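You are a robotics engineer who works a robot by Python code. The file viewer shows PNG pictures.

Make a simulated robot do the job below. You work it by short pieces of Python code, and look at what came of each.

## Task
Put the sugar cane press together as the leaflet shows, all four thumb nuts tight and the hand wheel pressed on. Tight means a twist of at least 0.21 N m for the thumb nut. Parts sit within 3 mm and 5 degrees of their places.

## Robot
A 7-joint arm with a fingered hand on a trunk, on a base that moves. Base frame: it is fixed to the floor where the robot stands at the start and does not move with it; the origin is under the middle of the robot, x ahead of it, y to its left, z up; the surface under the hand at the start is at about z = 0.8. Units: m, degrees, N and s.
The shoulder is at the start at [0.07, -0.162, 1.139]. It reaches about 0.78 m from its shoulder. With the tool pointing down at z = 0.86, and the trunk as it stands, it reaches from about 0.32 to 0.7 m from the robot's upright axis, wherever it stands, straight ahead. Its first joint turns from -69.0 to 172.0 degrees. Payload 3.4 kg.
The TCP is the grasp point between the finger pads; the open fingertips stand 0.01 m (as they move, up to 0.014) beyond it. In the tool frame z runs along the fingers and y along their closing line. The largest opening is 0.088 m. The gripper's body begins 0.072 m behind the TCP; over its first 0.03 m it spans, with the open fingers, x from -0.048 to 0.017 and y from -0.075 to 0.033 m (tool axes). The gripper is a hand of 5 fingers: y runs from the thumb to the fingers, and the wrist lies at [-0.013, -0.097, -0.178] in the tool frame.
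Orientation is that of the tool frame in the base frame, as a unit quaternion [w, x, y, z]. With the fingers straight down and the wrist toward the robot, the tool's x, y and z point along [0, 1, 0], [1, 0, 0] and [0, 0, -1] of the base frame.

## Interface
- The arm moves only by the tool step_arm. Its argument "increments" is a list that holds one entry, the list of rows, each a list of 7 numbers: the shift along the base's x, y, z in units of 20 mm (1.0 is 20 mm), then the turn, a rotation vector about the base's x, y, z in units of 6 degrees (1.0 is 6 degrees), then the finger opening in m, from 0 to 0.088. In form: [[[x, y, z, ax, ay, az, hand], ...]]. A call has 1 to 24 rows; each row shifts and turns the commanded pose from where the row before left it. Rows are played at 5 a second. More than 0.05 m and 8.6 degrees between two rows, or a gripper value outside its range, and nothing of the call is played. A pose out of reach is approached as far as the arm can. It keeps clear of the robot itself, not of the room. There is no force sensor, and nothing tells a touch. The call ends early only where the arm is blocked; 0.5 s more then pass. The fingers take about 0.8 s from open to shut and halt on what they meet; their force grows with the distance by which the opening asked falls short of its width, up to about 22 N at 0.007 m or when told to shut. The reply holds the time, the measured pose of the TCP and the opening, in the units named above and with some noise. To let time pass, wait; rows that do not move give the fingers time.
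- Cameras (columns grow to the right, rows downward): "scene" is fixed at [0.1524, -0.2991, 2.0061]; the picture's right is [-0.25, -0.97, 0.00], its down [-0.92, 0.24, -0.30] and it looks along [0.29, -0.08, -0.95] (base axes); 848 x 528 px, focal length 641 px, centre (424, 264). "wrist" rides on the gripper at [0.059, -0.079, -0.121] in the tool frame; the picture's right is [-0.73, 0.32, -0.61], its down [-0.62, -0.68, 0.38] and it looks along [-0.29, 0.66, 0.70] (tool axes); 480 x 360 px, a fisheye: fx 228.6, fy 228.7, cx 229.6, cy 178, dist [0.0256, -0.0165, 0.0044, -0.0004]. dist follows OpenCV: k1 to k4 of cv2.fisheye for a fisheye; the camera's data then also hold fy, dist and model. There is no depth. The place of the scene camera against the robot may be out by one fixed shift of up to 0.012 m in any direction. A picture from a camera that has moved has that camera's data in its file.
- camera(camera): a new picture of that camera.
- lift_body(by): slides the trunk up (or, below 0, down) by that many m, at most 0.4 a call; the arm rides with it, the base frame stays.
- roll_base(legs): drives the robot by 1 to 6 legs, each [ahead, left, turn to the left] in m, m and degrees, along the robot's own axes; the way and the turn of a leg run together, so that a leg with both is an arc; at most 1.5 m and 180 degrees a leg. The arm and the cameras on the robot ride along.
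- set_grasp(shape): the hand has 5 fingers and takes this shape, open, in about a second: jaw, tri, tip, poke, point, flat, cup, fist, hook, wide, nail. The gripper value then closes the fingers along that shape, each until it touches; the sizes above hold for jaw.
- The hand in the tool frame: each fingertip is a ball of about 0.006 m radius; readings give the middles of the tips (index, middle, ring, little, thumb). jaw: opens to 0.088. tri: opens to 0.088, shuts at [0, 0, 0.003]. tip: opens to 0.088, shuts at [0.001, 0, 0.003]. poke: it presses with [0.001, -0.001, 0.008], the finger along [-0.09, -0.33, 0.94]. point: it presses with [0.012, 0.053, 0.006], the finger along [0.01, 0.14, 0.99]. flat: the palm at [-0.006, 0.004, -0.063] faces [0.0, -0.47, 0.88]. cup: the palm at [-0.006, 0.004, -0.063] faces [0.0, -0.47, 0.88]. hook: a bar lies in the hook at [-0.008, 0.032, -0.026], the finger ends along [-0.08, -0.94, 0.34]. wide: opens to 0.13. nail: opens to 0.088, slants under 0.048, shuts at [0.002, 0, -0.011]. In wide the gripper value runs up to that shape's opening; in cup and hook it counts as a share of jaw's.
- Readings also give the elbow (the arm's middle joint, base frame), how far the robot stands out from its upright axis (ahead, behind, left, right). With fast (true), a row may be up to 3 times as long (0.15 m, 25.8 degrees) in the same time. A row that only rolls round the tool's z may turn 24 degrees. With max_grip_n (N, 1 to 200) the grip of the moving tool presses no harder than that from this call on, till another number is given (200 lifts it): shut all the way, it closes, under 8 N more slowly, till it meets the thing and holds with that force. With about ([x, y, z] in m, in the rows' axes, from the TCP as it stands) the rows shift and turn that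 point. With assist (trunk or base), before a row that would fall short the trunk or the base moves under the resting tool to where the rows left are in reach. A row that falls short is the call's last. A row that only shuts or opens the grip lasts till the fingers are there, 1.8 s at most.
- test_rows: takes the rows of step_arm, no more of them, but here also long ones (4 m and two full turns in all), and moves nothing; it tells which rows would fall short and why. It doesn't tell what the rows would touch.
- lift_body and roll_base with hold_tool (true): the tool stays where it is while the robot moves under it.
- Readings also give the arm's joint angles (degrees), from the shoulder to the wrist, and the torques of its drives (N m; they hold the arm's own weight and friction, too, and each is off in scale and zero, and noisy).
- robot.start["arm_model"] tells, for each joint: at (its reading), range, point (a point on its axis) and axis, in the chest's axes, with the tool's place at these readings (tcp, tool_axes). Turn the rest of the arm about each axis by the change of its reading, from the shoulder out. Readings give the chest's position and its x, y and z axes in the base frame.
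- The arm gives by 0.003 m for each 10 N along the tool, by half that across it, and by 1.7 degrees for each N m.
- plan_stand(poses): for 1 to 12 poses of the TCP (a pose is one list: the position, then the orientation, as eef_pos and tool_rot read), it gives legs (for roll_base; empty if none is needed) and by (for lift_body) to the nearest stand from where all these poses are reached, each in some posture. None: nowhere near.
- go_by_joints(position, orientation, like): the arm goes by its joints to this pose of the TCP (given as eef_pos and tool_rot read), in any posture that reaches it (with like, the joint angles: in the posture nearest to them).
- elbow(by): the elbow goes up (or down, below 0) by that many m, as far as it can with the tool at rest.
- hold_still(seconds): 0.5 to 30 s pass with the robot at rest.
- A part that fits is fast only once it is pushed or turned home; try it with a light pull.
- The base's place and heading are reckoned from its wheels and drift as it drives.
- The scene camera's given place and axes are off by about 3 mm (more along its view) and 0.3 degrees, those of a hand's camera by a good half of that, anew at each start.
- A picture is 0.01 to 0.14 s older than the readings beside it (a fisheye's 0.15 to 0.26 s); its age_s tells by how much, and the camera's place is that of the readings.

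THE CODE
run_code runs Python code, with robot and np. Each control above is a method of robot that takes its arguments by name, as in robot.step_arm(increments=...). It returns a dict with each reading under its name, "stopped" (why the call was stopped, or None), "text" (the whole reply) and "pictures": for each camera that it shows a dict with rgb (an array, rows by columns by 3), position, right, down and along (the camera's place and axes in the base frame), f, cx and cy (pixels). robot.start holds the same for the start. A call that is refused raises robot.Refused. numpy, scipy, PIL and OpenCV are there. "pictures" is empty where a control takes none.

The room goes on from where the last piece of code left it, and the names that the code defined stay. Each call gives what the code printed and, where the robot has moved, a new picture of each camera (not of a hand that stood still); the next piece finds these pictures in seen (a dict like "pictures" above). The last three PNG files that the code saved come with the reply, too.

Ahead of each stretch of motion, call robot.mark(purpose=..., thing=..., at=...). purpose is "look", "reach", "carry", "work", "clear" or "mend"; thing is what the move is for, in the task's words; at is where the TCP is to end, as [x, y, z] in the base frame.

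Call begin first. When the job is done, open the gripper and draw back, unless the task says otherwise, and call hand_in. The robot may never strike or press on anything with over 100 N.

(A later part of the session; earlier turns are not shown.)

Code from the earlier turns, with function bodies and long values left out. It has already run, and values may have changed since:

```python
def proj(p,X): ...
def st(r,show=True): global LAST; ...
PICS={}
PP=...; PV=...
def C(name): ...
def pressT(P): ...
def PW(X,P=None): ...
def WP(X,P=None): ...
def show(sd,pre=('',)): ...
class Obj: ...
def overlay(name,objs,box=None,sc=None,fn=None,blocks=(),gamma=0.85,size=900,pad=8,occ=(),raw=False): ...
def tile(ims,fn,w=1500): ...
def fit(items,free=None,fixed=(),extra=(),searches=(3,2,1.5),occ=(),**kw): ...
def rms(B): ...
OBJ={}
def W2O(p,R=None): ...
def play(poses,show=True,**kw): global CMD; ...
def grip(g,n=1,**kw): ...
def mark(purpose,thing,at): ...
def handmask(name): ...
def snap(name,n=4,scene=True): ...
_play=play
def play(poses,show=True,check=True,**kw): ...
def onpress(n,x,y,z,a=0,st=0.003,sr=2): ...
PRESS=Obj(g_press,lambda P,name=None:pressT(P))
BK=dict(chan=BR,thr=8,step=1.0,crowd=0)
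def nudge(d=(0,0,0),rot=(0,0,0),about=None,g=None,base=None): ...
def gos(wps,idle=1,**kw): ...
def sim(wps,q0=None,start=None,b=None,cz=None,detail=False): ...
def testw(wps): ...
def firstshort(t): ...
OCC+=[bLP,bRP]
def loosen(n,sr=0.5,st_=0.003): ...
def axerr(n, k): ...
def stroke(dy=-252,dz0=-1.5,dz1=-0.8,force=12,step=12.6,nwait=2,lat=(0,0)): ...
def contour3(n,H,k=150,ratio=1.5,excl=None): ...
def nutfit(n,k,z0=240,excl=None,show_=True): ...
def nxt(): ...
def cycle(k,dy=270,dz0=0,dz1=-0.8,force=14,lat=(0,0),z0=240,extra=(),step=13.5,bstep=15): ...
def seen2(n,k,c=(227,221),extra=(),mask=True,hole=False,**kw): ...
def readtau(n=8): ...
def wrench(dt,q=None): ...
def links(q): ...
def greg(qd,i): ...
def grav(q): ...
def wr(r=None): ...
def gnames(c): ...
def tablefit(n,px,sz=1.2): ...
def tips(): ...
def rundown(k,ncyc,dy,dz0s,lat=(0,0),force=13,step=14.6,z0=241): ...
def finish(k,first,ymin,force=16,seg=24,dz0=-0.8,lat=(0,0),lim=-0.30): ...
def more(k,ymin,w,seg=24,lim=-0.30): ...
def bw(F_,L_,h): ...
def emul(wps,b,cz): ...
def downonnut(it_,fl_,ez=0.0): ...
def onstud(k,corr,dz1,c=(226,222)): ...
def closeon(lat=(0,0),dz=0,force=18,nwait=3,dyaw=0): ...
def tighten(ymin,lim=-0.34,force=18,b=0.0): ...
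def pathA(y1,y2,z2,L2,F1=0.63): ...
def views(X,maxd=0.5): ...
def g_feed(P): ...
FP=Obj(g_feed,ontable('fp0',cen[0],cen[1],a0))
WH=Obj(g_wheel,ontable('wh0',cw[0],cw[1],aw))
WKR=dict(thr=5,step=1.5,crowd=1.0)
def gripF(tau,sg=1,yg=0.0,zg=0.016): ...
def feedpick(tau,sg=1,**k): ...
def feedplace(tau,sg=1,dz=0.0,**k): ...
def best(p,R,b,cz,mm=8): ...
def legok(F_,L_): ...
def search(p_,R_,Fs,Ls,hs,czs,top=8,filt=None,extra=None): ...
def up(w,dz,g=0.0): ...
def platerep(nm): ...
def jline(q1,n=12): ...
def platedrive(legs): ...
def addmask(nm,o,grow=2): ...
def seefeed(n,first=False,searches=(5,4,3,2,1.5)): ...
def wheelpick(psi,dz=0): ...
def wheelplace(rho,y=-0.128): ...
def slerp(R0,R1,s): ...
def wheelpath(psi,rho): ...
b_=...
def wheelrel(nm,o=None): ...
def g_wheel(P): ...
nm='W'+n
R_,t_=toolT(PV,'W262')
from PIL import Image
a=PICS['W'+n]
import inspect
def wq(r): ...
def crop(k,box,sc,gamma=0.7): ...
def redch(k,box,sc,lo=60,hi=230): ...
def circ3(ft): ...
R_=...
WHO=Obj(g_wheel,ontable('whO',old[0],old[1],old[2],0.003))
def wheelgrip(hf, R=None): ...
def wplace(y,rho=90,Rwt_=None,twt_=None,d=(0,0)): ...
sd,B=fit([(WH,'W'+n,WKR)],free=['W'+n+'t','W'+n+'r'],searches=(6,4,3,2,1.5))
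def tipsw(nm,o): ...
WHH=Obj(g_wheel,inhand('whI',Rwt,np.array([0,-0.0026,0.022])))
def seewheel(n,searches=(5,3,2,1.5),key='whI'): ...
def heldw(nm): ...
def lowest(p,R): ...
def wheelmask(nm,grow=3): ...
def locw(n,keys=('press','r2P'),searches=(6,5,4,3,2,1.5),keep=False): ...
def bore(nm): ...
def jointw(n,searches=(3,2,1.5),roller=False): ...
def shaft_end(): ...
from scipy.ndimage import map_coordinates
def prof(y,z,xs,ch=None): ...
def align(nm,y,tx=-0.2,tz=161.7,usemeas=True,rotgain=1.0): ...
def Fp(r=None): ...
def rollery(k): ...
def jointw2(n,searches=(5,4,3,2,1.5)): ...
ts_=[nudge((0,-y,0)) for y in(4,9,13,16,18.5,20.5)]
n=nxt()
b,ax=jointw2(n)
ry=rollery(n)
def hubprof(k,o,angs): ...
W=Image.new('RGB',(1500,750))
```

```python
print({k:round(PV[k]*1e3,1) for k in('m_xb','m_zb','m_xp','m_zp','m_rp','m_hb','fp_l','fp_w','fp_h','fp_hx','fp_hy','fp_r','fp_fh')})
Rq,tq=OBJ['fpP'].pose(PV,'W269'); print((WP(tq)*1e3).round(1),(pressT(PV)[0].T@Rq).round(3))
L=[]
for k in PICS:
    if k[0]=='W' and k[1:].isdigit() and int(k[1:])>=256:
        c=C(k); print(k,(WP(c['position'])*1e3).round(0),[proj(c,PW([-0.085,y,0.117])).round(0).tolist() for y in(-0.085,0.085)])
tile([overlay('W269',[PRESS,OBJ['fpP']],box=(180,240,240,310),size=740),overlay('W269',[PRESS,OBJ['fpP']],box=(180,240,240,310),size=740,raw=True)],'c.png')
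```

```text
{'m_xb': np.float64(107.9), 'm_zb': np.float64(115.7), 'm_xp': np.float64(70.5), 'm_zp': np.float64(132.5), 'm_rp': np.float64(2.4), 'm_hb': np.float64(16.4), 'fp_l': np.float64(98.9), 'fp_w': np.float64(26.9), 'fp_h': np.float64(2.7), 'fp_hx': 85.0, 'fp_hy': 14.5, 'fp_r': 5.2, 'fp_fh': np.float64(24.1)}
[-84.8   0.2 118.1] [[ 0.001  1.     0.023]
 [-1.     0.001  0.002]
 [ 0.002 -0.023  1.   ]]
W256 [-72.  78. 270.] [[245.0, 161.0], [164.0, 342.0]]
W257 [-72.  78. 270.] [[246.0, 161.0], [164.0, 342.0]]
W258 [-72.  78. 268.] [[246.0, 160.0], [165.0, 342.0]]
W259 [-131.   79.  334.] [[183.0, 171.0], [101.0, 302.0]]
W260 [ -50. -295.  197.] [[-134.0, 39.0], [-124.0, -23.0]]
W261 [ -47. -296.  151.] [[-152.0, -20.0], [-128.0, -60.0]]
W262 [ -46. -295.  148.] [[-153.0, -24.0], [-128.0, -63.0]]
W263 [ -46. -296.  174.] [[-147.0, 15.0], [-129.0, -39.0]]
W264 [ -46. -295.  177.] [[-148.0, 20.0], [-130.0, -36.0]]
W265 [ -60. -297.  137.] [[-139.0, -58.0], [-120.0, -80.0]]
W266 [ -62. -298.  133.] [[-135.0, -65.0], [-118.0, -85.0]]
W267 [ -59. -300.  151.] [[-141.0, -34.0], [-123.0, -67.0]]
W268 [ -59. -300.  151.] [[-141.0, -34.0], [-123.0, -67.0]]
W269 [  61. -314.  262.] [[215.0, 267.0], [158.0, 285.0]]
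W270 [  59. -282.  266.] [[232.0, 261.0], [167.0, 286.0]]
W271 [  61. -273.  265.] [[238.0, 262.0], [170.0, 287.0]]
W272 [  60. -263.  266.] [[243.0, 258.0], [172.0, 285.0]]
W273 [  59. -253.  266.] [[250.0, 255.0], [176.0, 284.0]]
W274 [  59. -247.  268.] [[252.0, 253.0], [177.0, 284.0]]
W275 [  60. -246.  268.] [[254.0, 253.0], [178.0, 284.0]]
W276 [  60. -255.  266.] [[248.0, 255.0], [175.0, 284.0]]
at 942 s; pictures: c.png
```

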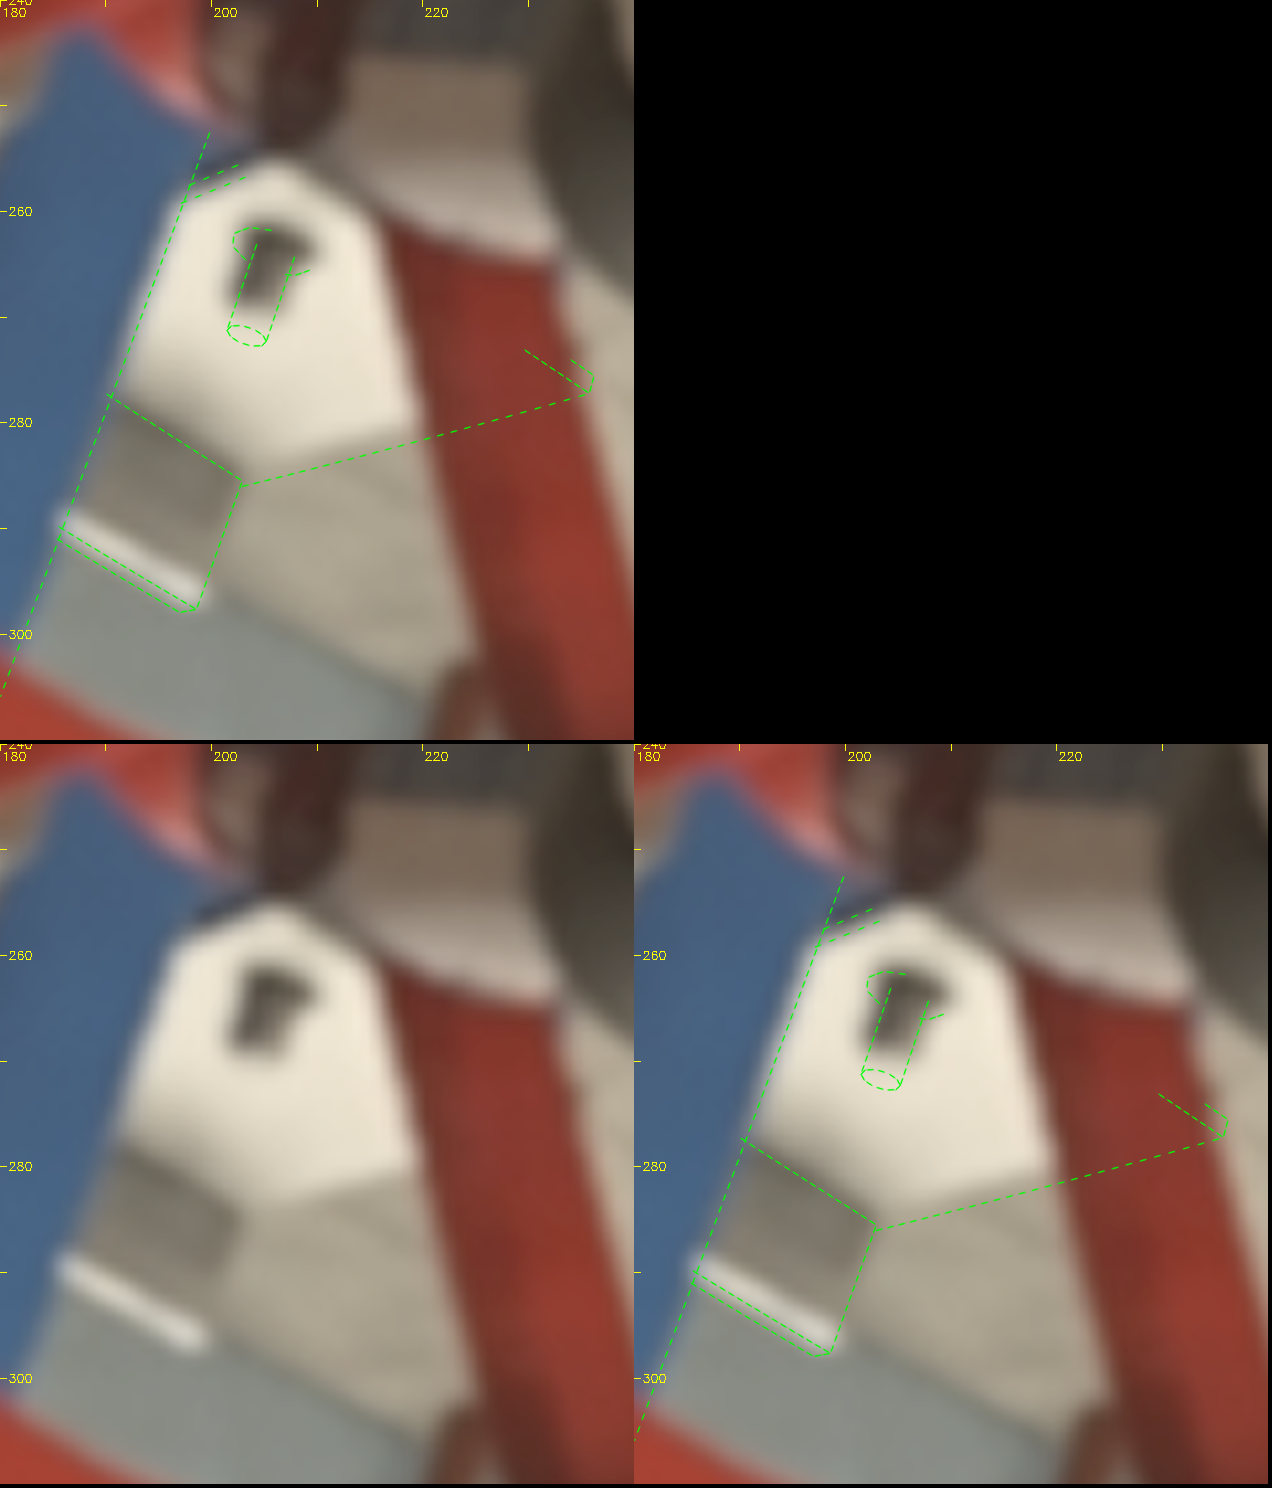

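```python
t0=nudge((0,0,0),g=0.048); t1=nudge((0,-30,0),g=0.052); t2=nudge((-10,-120,50),g=0.06)
print(sim([t1,t2])); print(firstshort(testw([t1,t2])))
mark('clear','hand wheel',t2[0])
grip(0.048,2)
gos([t1,t2],idle=2,v=0.03,v0=0.008); print(tips())
n=nxt(); snap(n); loosen(n,0.5,0.003); rollery(n)
Image.fromarray(np.asarray(PICS['W'+n]['rgb']).astype(np.uint8)).resize((1440,1080),Image.LANCZOS).save('c.png')
crop('S'+n,(290,250,540,420),6,0.9).save('d.png')
```

```text
(array([ 30.9791, 110.534 , -58.1075,  98.6206, -30.6114,  38.3609, -70.6287]), {'m': 36, 'c': 102, 'e': 0, 'l': 326})
None
t 943.3 stop None pos [0.3386, -0.4601, 0.9677] q [-0.622, 0.76, -0.146, 0.12] w 0.0488 
  j [29.0, 83.7, -38.4, 91.6, -72.1, 45.0, -37.3] tau [6.51, 10.48, 6.21, 0.4, 0.11, -0.41, -0.03] elb [0.062, -0.7496, 1.1454] base [-0.3135, -0.4483, 37.2] cz 1.1764
  rows 2 err mm [-0.5 -1.3 -0.4] deg [ 0.43  0.21 -0.22]
t 945.1 stop None pos [0.2856, -0.5677, 1.0177] q [-0.621, 0.761, -0.146, 0.12] w 0.0604 
  j [33.4, 110.5, -58.9, 99.6, -32.9, 38.8, -68.2] tau [2.47, 9.95, 5.63, -1.69, 0.06, -0.16, 0.04] elb [-0.0123, -0.7943, 1.252] base [-0.3135, -0.4483, 37.2] cz 1.1758
  rows 8 err mm [-0.1 -1.  -0.4] deg [ 0.27  0.24 -0.22]
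[[7.2, 36.1, 3.1], [-7.0, 35.7, 3.0], [-0.3, -37.7, 2.3]]
277 ends -63.0 63.3 centre 0.2
at 945 s; pictures: scene, wrist, c.png, d.png
```

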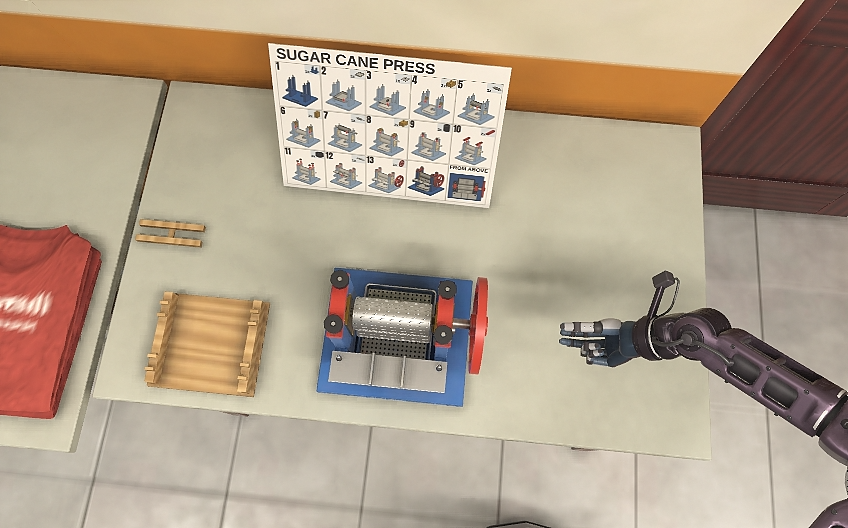

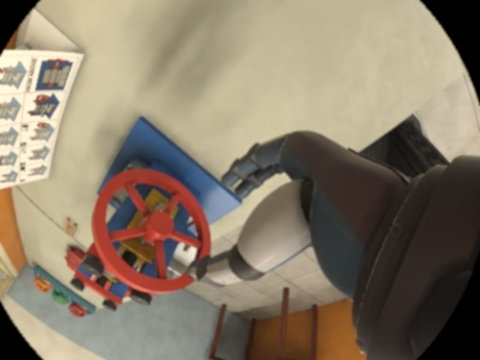

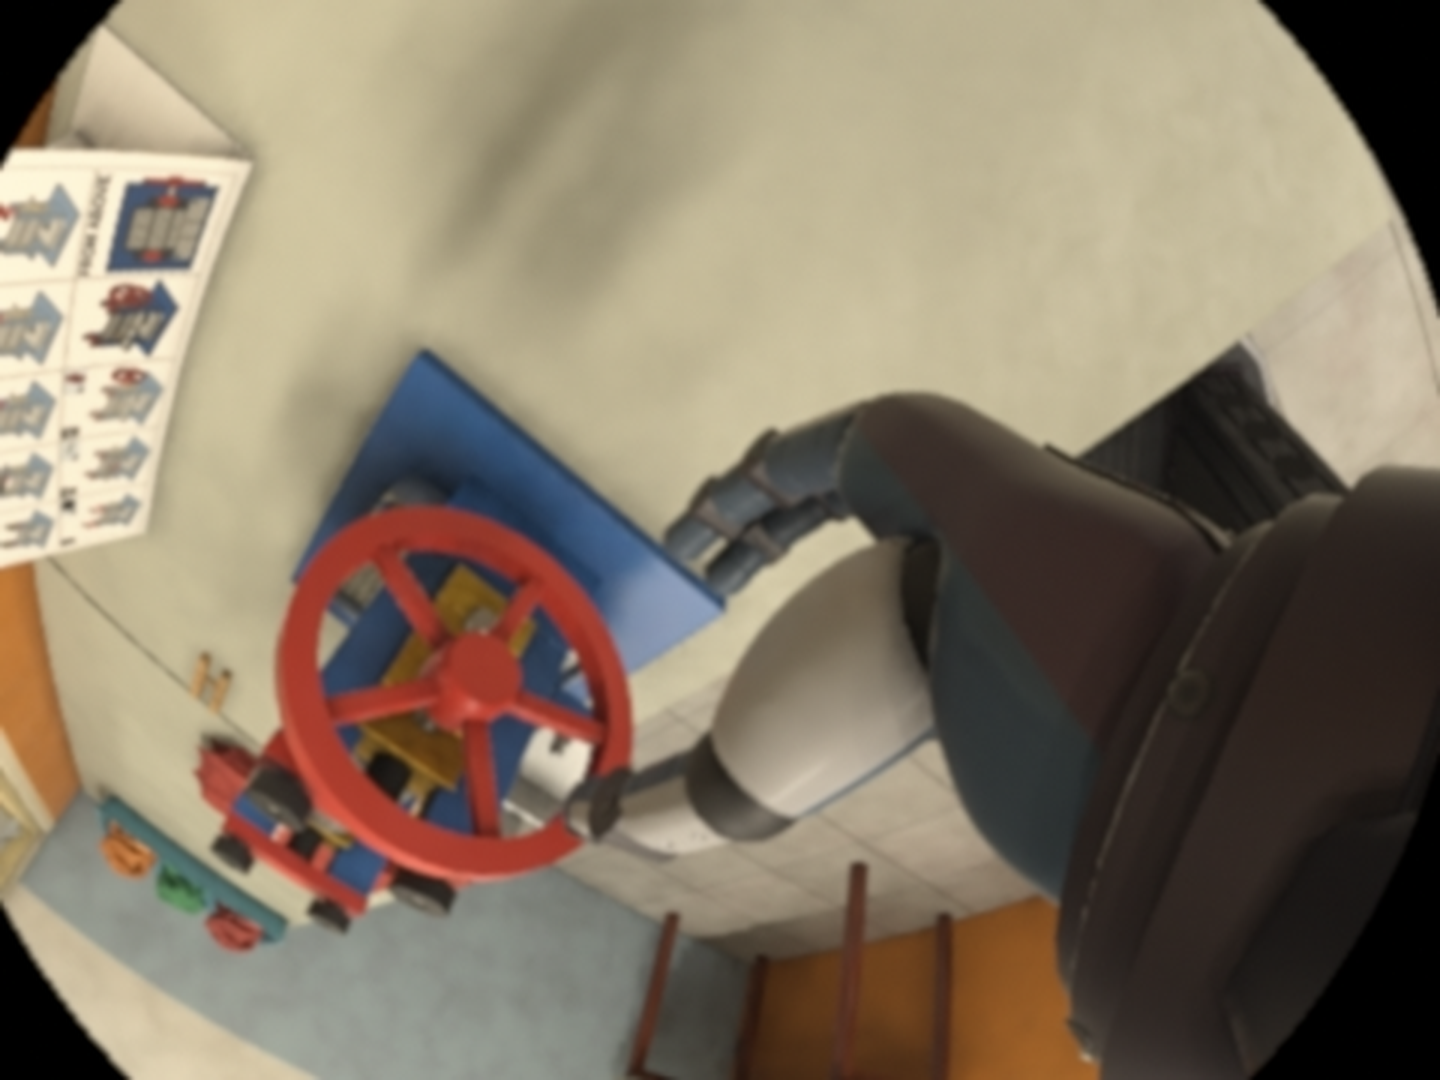

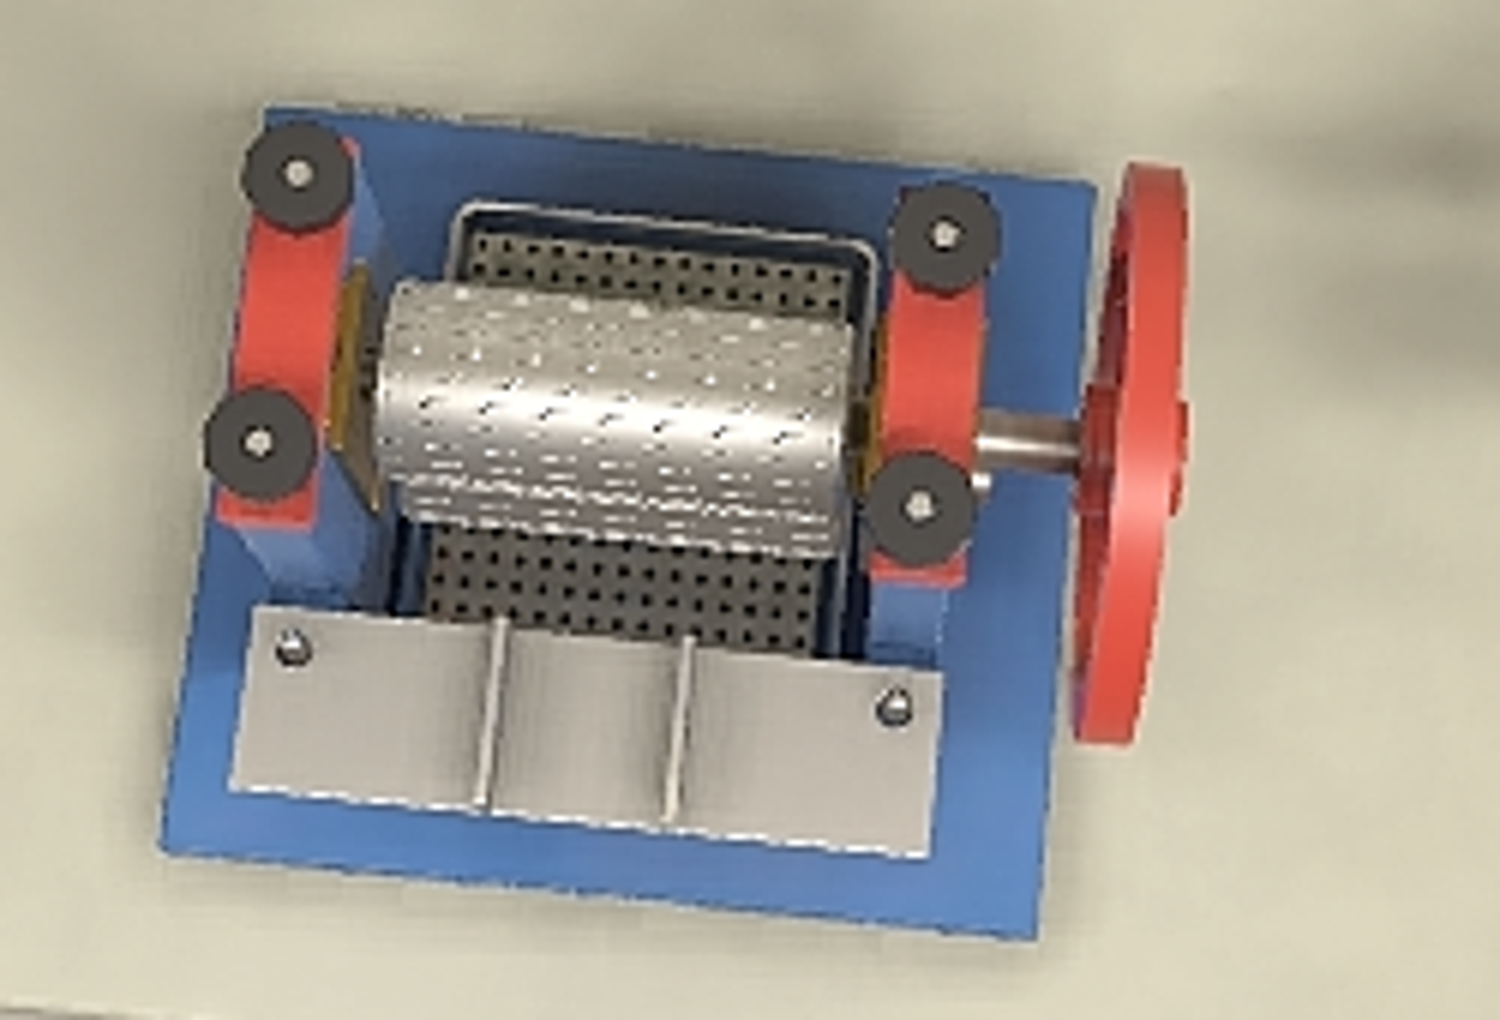

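```python
Ro,to_=WHH.pose(PV,'W276'); Rp_,tp_=pressT(PV)
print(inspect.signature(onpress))
WHP=Obj(g_wheel,onpress('whP',Rp_.T@Ro,WP(to_)))
nm='W'+n; handmask(nm)
sd,B=fit([(WHP,nm,WKR),(WHP,'S'+n,WKR),(PRESS,nm,dict(thr=3))],free=['whP',nm+'t',nm+'r'],searches=(4,3,2,1.5),occ=[PRESS,WHP]+OCC); rms(B)
R_,t_=WHP.pose(PV,nm); print('wheel',(WP(t_)*1e3).round(1),(Rp_.T@R_[:,2]).round(3))
FP=OBJ['fpP']; handmask('W269'); PICS['W269']['mask']|=wheelmask('W269',2)
for k in('tx','ty','tz','rx','ry','rz'):
    if 'fpP_'+k in PP: PP['fpP_'+k]=(PV['fpP_'+k],0.004 if k[0]=='t' else 2.0)
sd,B=fit([(FP,'W269',BK),(FP,'S'+n,BK),(FP,'W259',BK)],free=['fpP'],searches=(3,2,1.5),occ=[PRESS,FP]); rms(B); show(sd,('fpP',))
R_,t_=FP.pose(PV,nm); print('feed plate',(WP(t_)*1e3).round(1),(Rp_.T@R_[:,2]).round(3),'bracket top',PV['m_zb']*1e3)
R_,t_=OBJ['r1P'].pose(PV,nm); print('lower roller',(WP(t_)*1e3).round(1))
overlay('S'+n,[PRESS,WHP,FP,OBJ['r1P'],OBJ['bLP'],OBJ['bRP']],box=(300,255,510,415),fn='c.png',size=1300)
a=np.asarray(PICS['S0']['rgb']).astype(np.uint8); b_=np.asarray(PICS['S'+n]['rgb']).astype(np.uint8); Image.fromarray(np.vstack([a,b_])).save('d.png')
```

```text
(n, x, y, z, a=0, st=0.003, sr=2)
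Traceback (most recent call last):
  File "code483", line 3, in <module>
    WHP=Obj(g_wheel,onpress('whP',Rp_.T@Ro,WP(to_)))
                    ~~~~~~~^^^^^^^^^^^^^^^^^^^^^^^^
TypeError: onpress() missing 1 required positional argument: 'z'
at 945 s; pictures: none, as the robot has not moved
```

```python
R0w=Rp_.T@Ro; t0w=WP(to_)
def g_wheel2(P): return g_wheel(P)
base_=onpress('whP',t0w[0],t0w[1],t0w[2],0)
def posew(P,name):
    R_,t_=base_(P,name); return R_@R0w,t_
WHP=Obj(g_wheel,posew)
nm='W'+n; handmask(nm)
sd,B=fit([(WHP,nm,WKR),(WHP,'S'+n,WKR),(PRESS,nm,dict(thr=3))],free=['whP',nm+'t',nm+'r'],searches=(4,3,2,1.5),occ=[PRESS,WHP]+OCC); rms(B)
R_,t_=WHP.pose(PV,nm); print('wheel',(WP(t_)*1e3).round(1),(Rp_.T@R_[:,2]).round(3))
FP=OBJ['fpP']; handmask('W269'); PICS['W269']['mask']|=wheelmask('W269',2)
for k in('tx','ty','tz','rx','ry','rz'):
    if 'fpP_'+k in PP: PP['fpP_'+k]=(PV['fpP_'+k],0.004 if k[0]=='t' else 2.0)
sd,B=fit([(FP,'W269',BK),(FP,'S'+n,BK),(FP,'W259',BK)],free=['fpP'],searches=(3,2,1.5),occ=[PRESS,FP]); rms(B); show(sd,('fpP',))
R_,t_=FP.pose(PV,nm); print('feed plate',(WP(t_)*1e3).round(1),(Rp_.T@R_[:,2]).round(3),'bracket top',PV['m_zb']*1e3)
R_,t_=OBJ['r1P'].pose(PV,nm); print('lower roller',(WP(t_)*1e3).round(1))
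overlay('S'+n,[PRESS,WHP,FP,OBJ['r1P'],OBJ['bLP'],OBJ['bRP']],box=(300,255,510,415),fn='c.png',size=1300)
a=np.asarray(PICS['S0']['rgb']).astype(np.uint8); b_=np.asarray(PICS['S'+n]['rgb']).astype(np.uint8); Image.fromarray(np.vstack([a,b_])).save('d.png')
```

```text
W277:582/0.29 S277:120/0.30 W277:333/0.34
wheel [  -0.2 -126.7  161.8] [-0.006 -1.     0.001]
W269:9/1.03 S277:391/0.35 W259:462/0.92
fpP_rx=4.17(0.67)  fpP_ry=-6.69(0.69)  fpP_rz=-90.21(0.13)  fpP_tx=-83.8(0.2)  fpP_ty=0.9(0.2)  fpP_tz=112.3(0.9)
feed plate [-83.8   0.9 112.3] [-0.12   0.028  0.992] bracket top 115.74948582827007
lower roller [ -0.5  -0.5 102. ]
at 945 s; pictures: c.png, d.png
```

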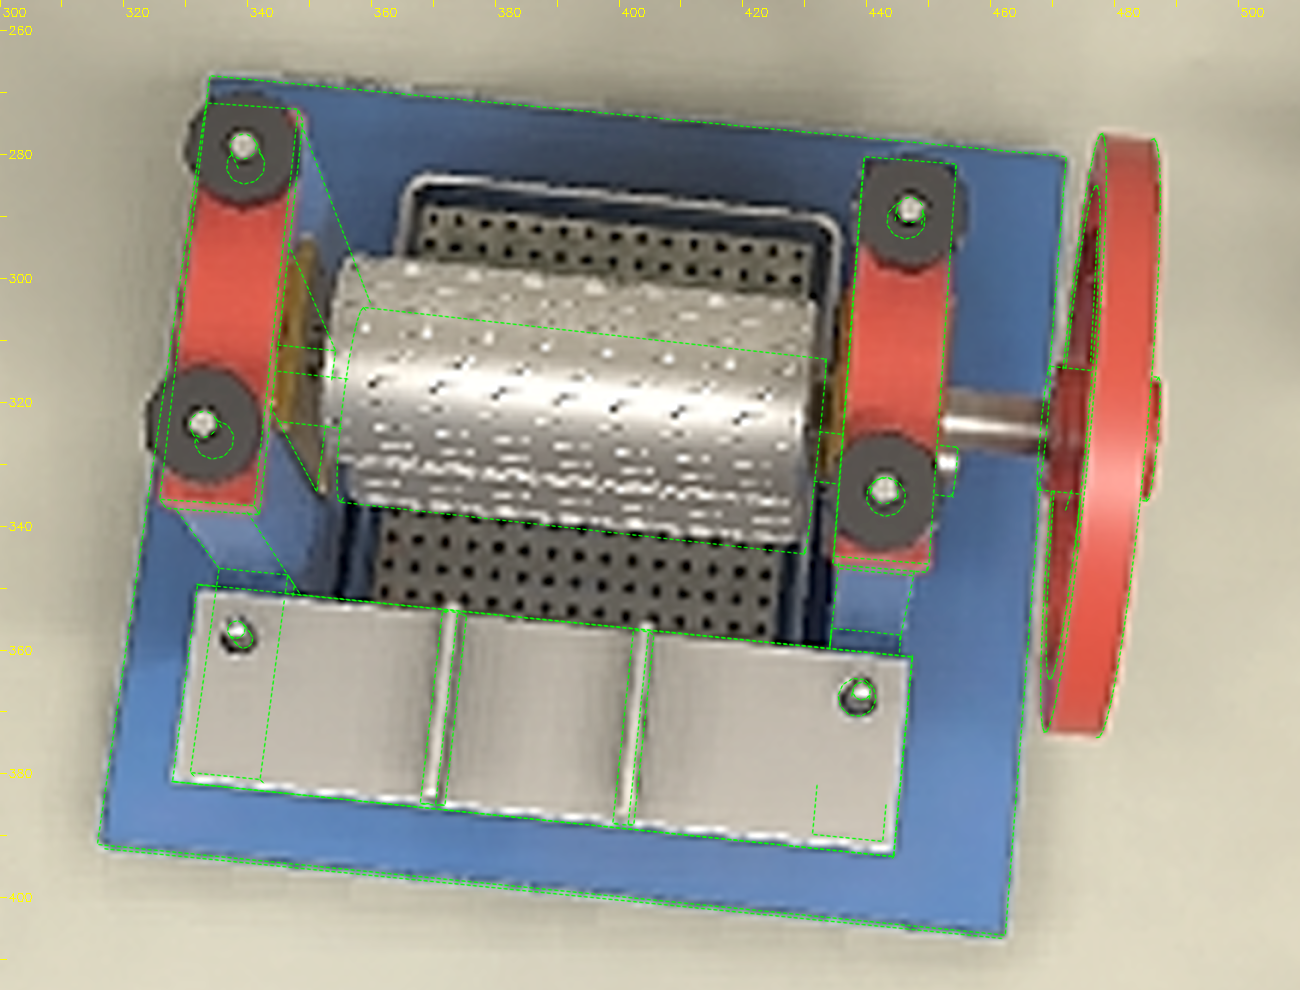

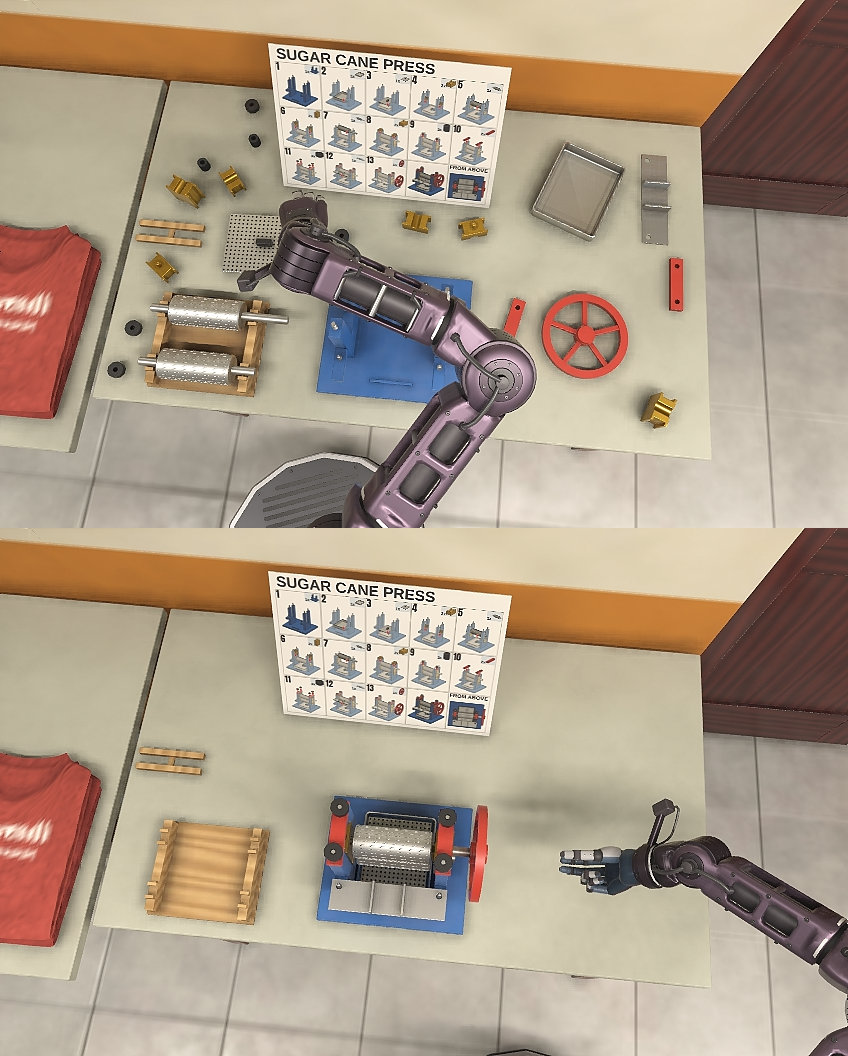

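```python
PV['fpP_tx'],PV['fpP_ty'],PV['fpP_tz'],PV['fpP_rx'],PV['fpP_ry']=-0.0848,0.0002,0.117,0.0,0.0
for k in('tx','ty','tz','rx','ry'): PP['fpP_'+k]=(PV['fpP_'+k],0.005 if k[0]=='t' else 4.0)
for k in('259','269','277'): loosen(k,0.5,0.003)
handmask('W259'); handmask('W269'); PICS['W269']['mask']|=wheelmask('W269',2)
WHH_=WHH; WHH=WHP; handmask('W277'); PICS['W277']['mask']|=wheelmask('W277',1); WHH=WHH_
its=[(FP,'W'+k,dict(BK,crowd=1.0)) for k in('259','269','277')]+[(FP,'S277',BK)]+[(PRESS,'W'+k,dict(thr=3)) for k in('259','269','277')]
sd,B=fit(its,free=['fpP']+['W%s%s'%(k,a) for k in('259','269','277') for a in'tr'],searches=(5,4,3,2,1.5),occ=[PRESS,FP]+OCC); rms(B); show(sd,('fpP','W259'))
R_,t_=FP.pose(PV,nm); print('feed plate',(WP(t_)*1e3).round(1),(Rp_.T@R_[:,2]).round(3))
tile([overlay('W259',[PRESS,FP],box=(70,120,270,340),size=740),overlay('W269',[PRESS,FP],box=(175,240,245,310),size=740)],'c.png')
```

```text
W259:394/0.49 W269:6/0.43 W277:0/0.00 S277:415/0.32 W259:463/0.43 W269:220/0.30 W277:299/0.20
W259rx=0.02(0.10)  W259ry=-0.01(0.13)  W259rz=-0.16(0.09)  W259tx=-0.0(0.5)  W259ty=-1.0(0.5)  W259tz=0.7(0.3)  fpP_rx=4.80(0.83)  fpP_ry=-7.65(0.79)  fpP_rz=-90.17(0.13)  fpP_tx=-83.6(0.2)  fpP_ty=1.2(0.2)  fpP_tz=111.0(1.1)
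feed plate [-83.6   1.2 111. ] [-0.138  0.032  0.99 ]
at 945 s; pictures: c.png
```

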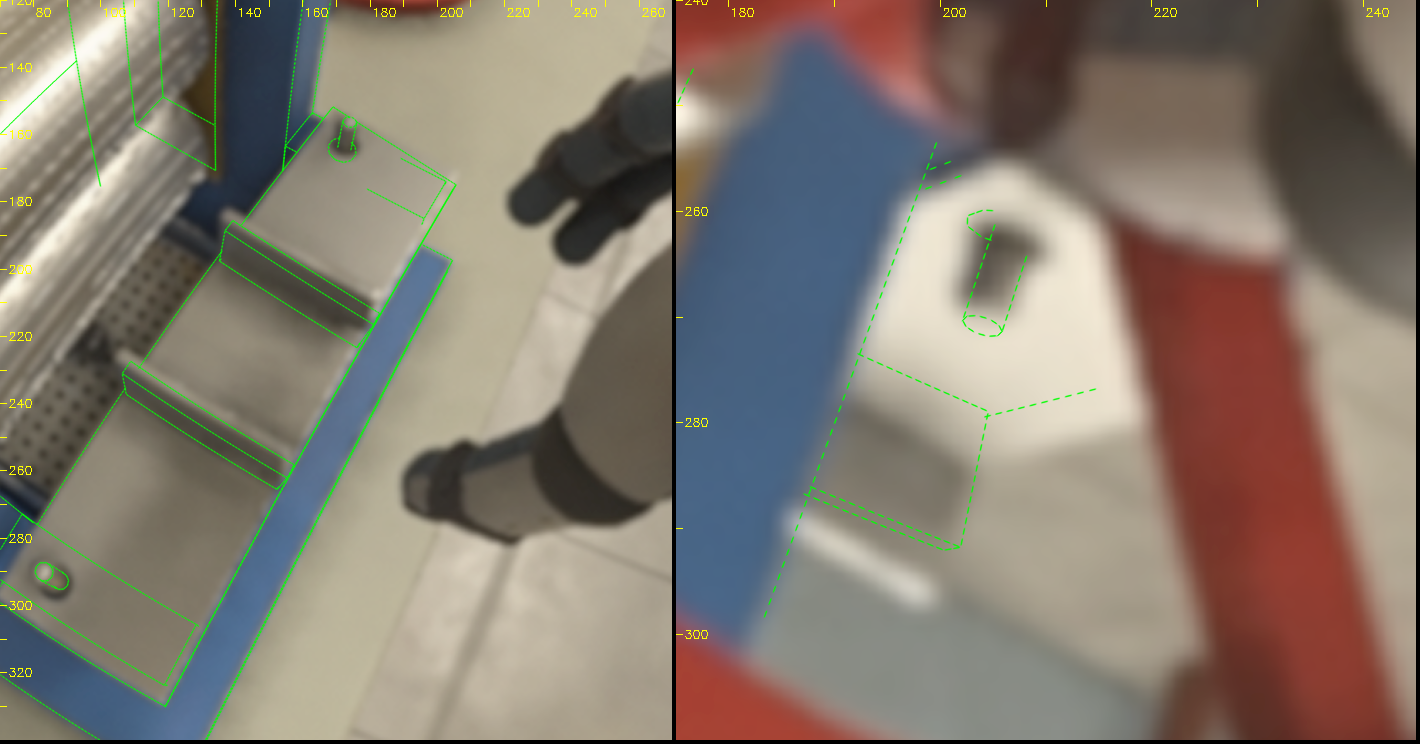

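```python
PV['fpP_tx'],PV['fpP_ty'],PV['fpP_tz'],PV['fpP_rx'],PV['fpP_ry'],PV['fpP_rz']=-0.0846,0.0003,0.1162,0.0,0.0,-90.1
handmask('W269'); handmask('W277')
tile([overlay('W259',[FP],box=(70,130,230,340),size=900),overlay('W269',[FP],box=(175,245,235,310),size=740)],'c.png')
tile([overlay('S277',[FP],box=(320,340,455,400),size=1400),overlay('W277',[FP],box=(160,230,215,285),size=740)],'d.png')
```

```text
at 945 s; pictures: c.png, d.png
```

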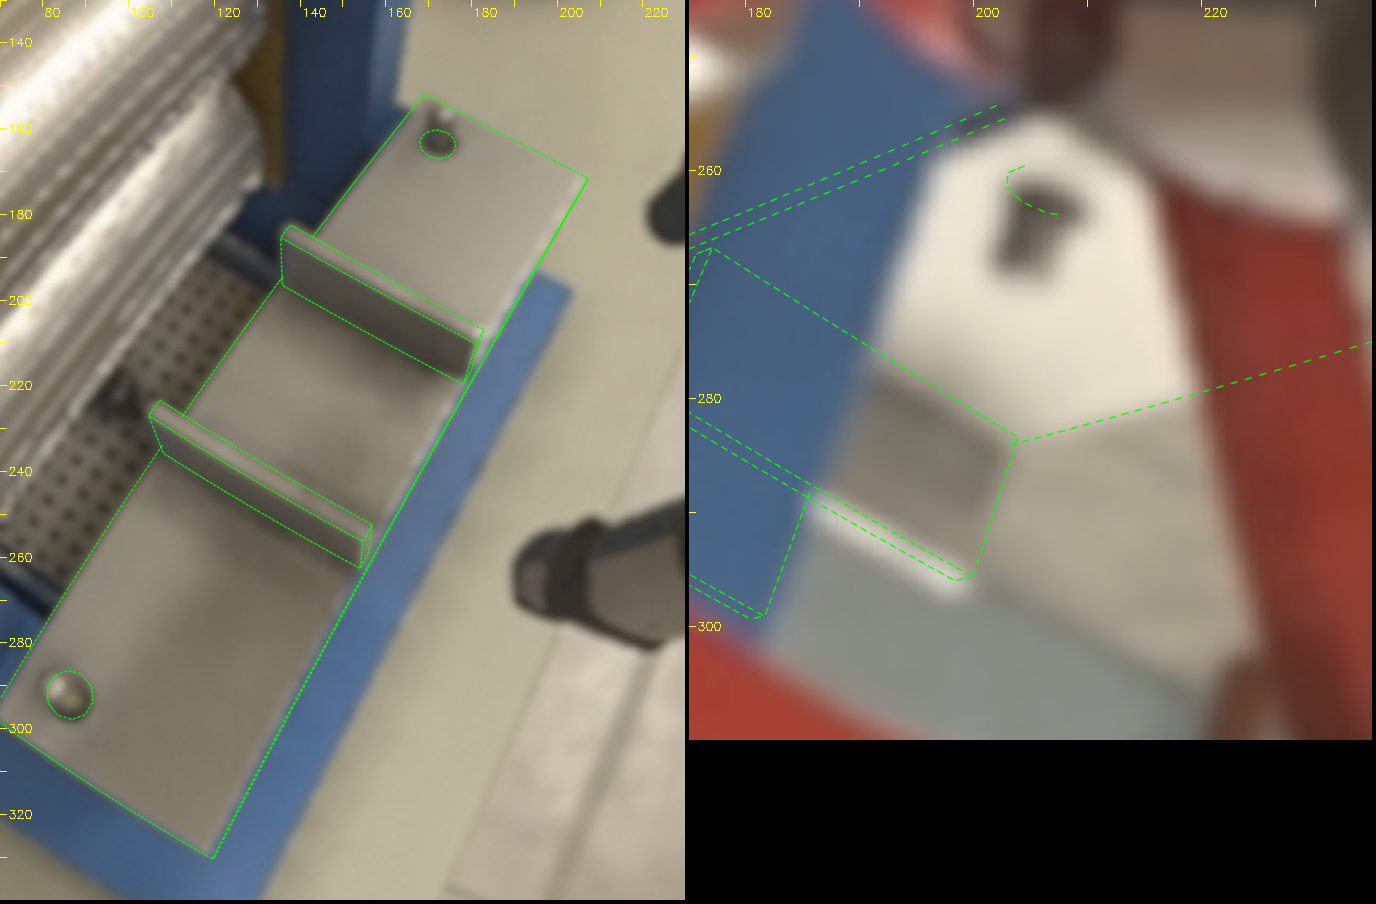

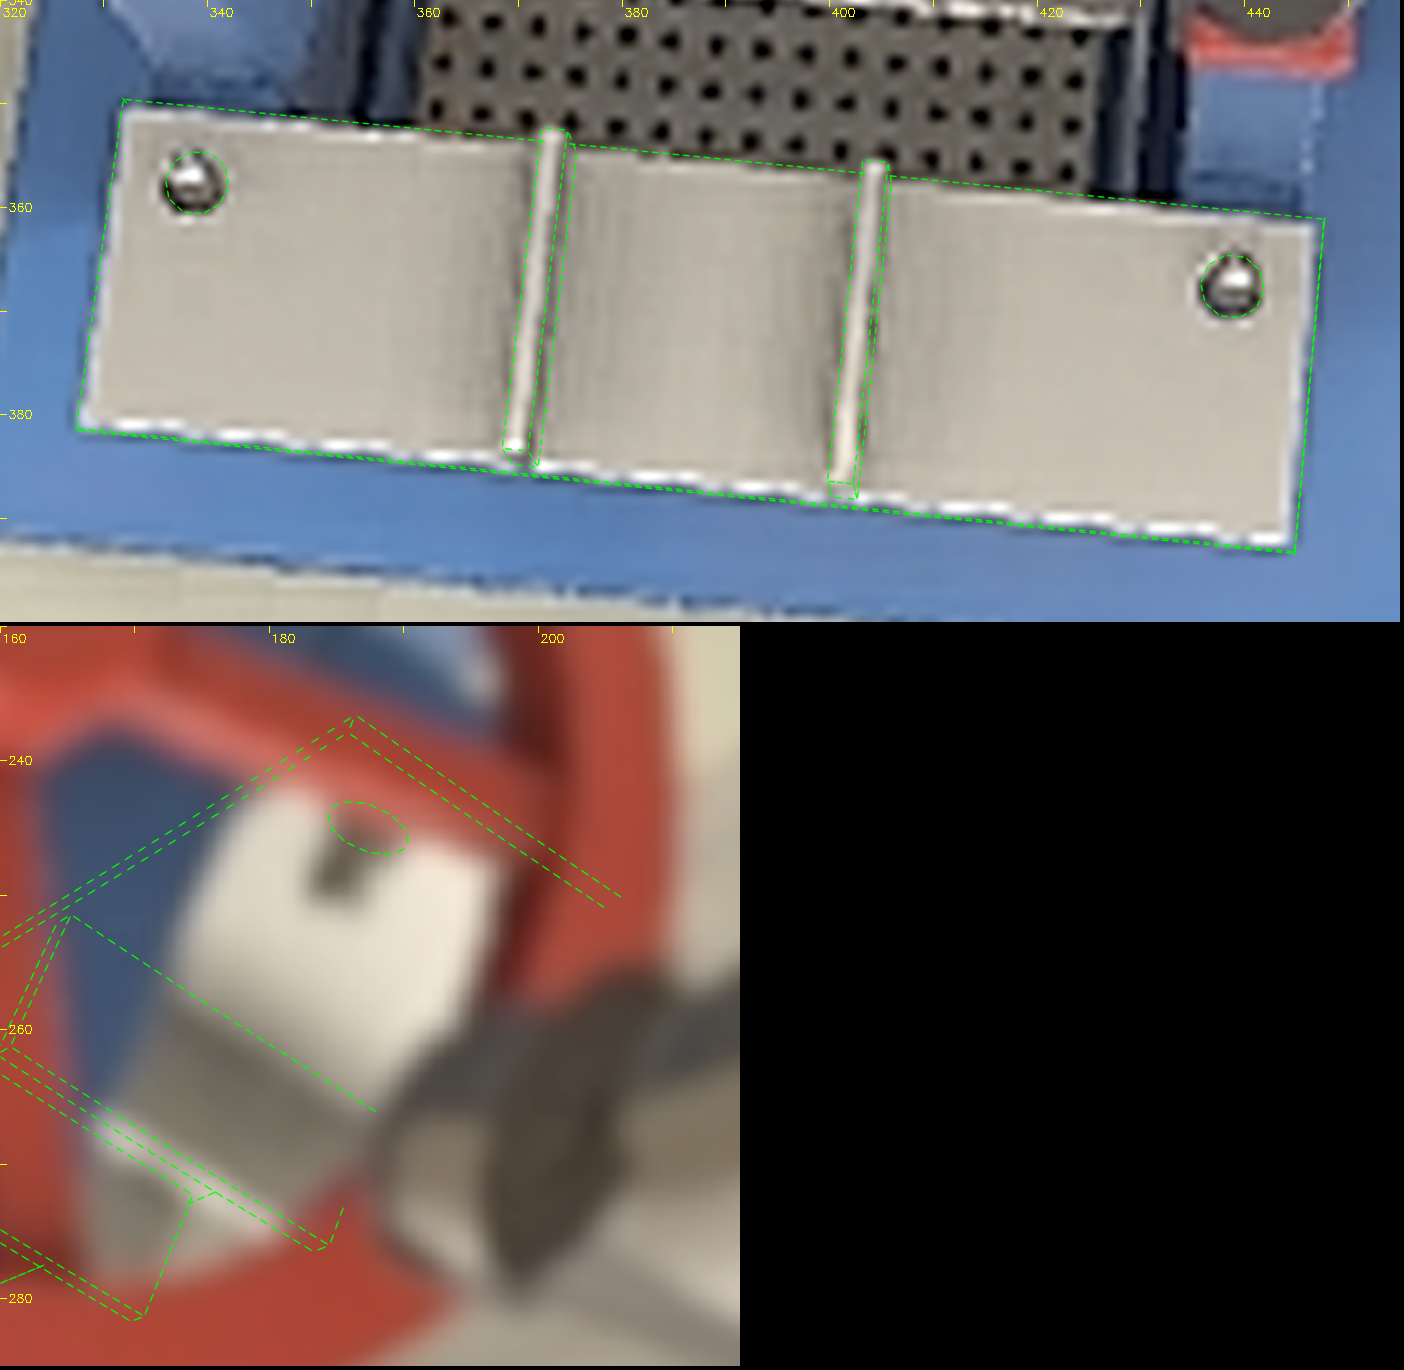

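Request:
hand_in()

```text
Handed in.
```

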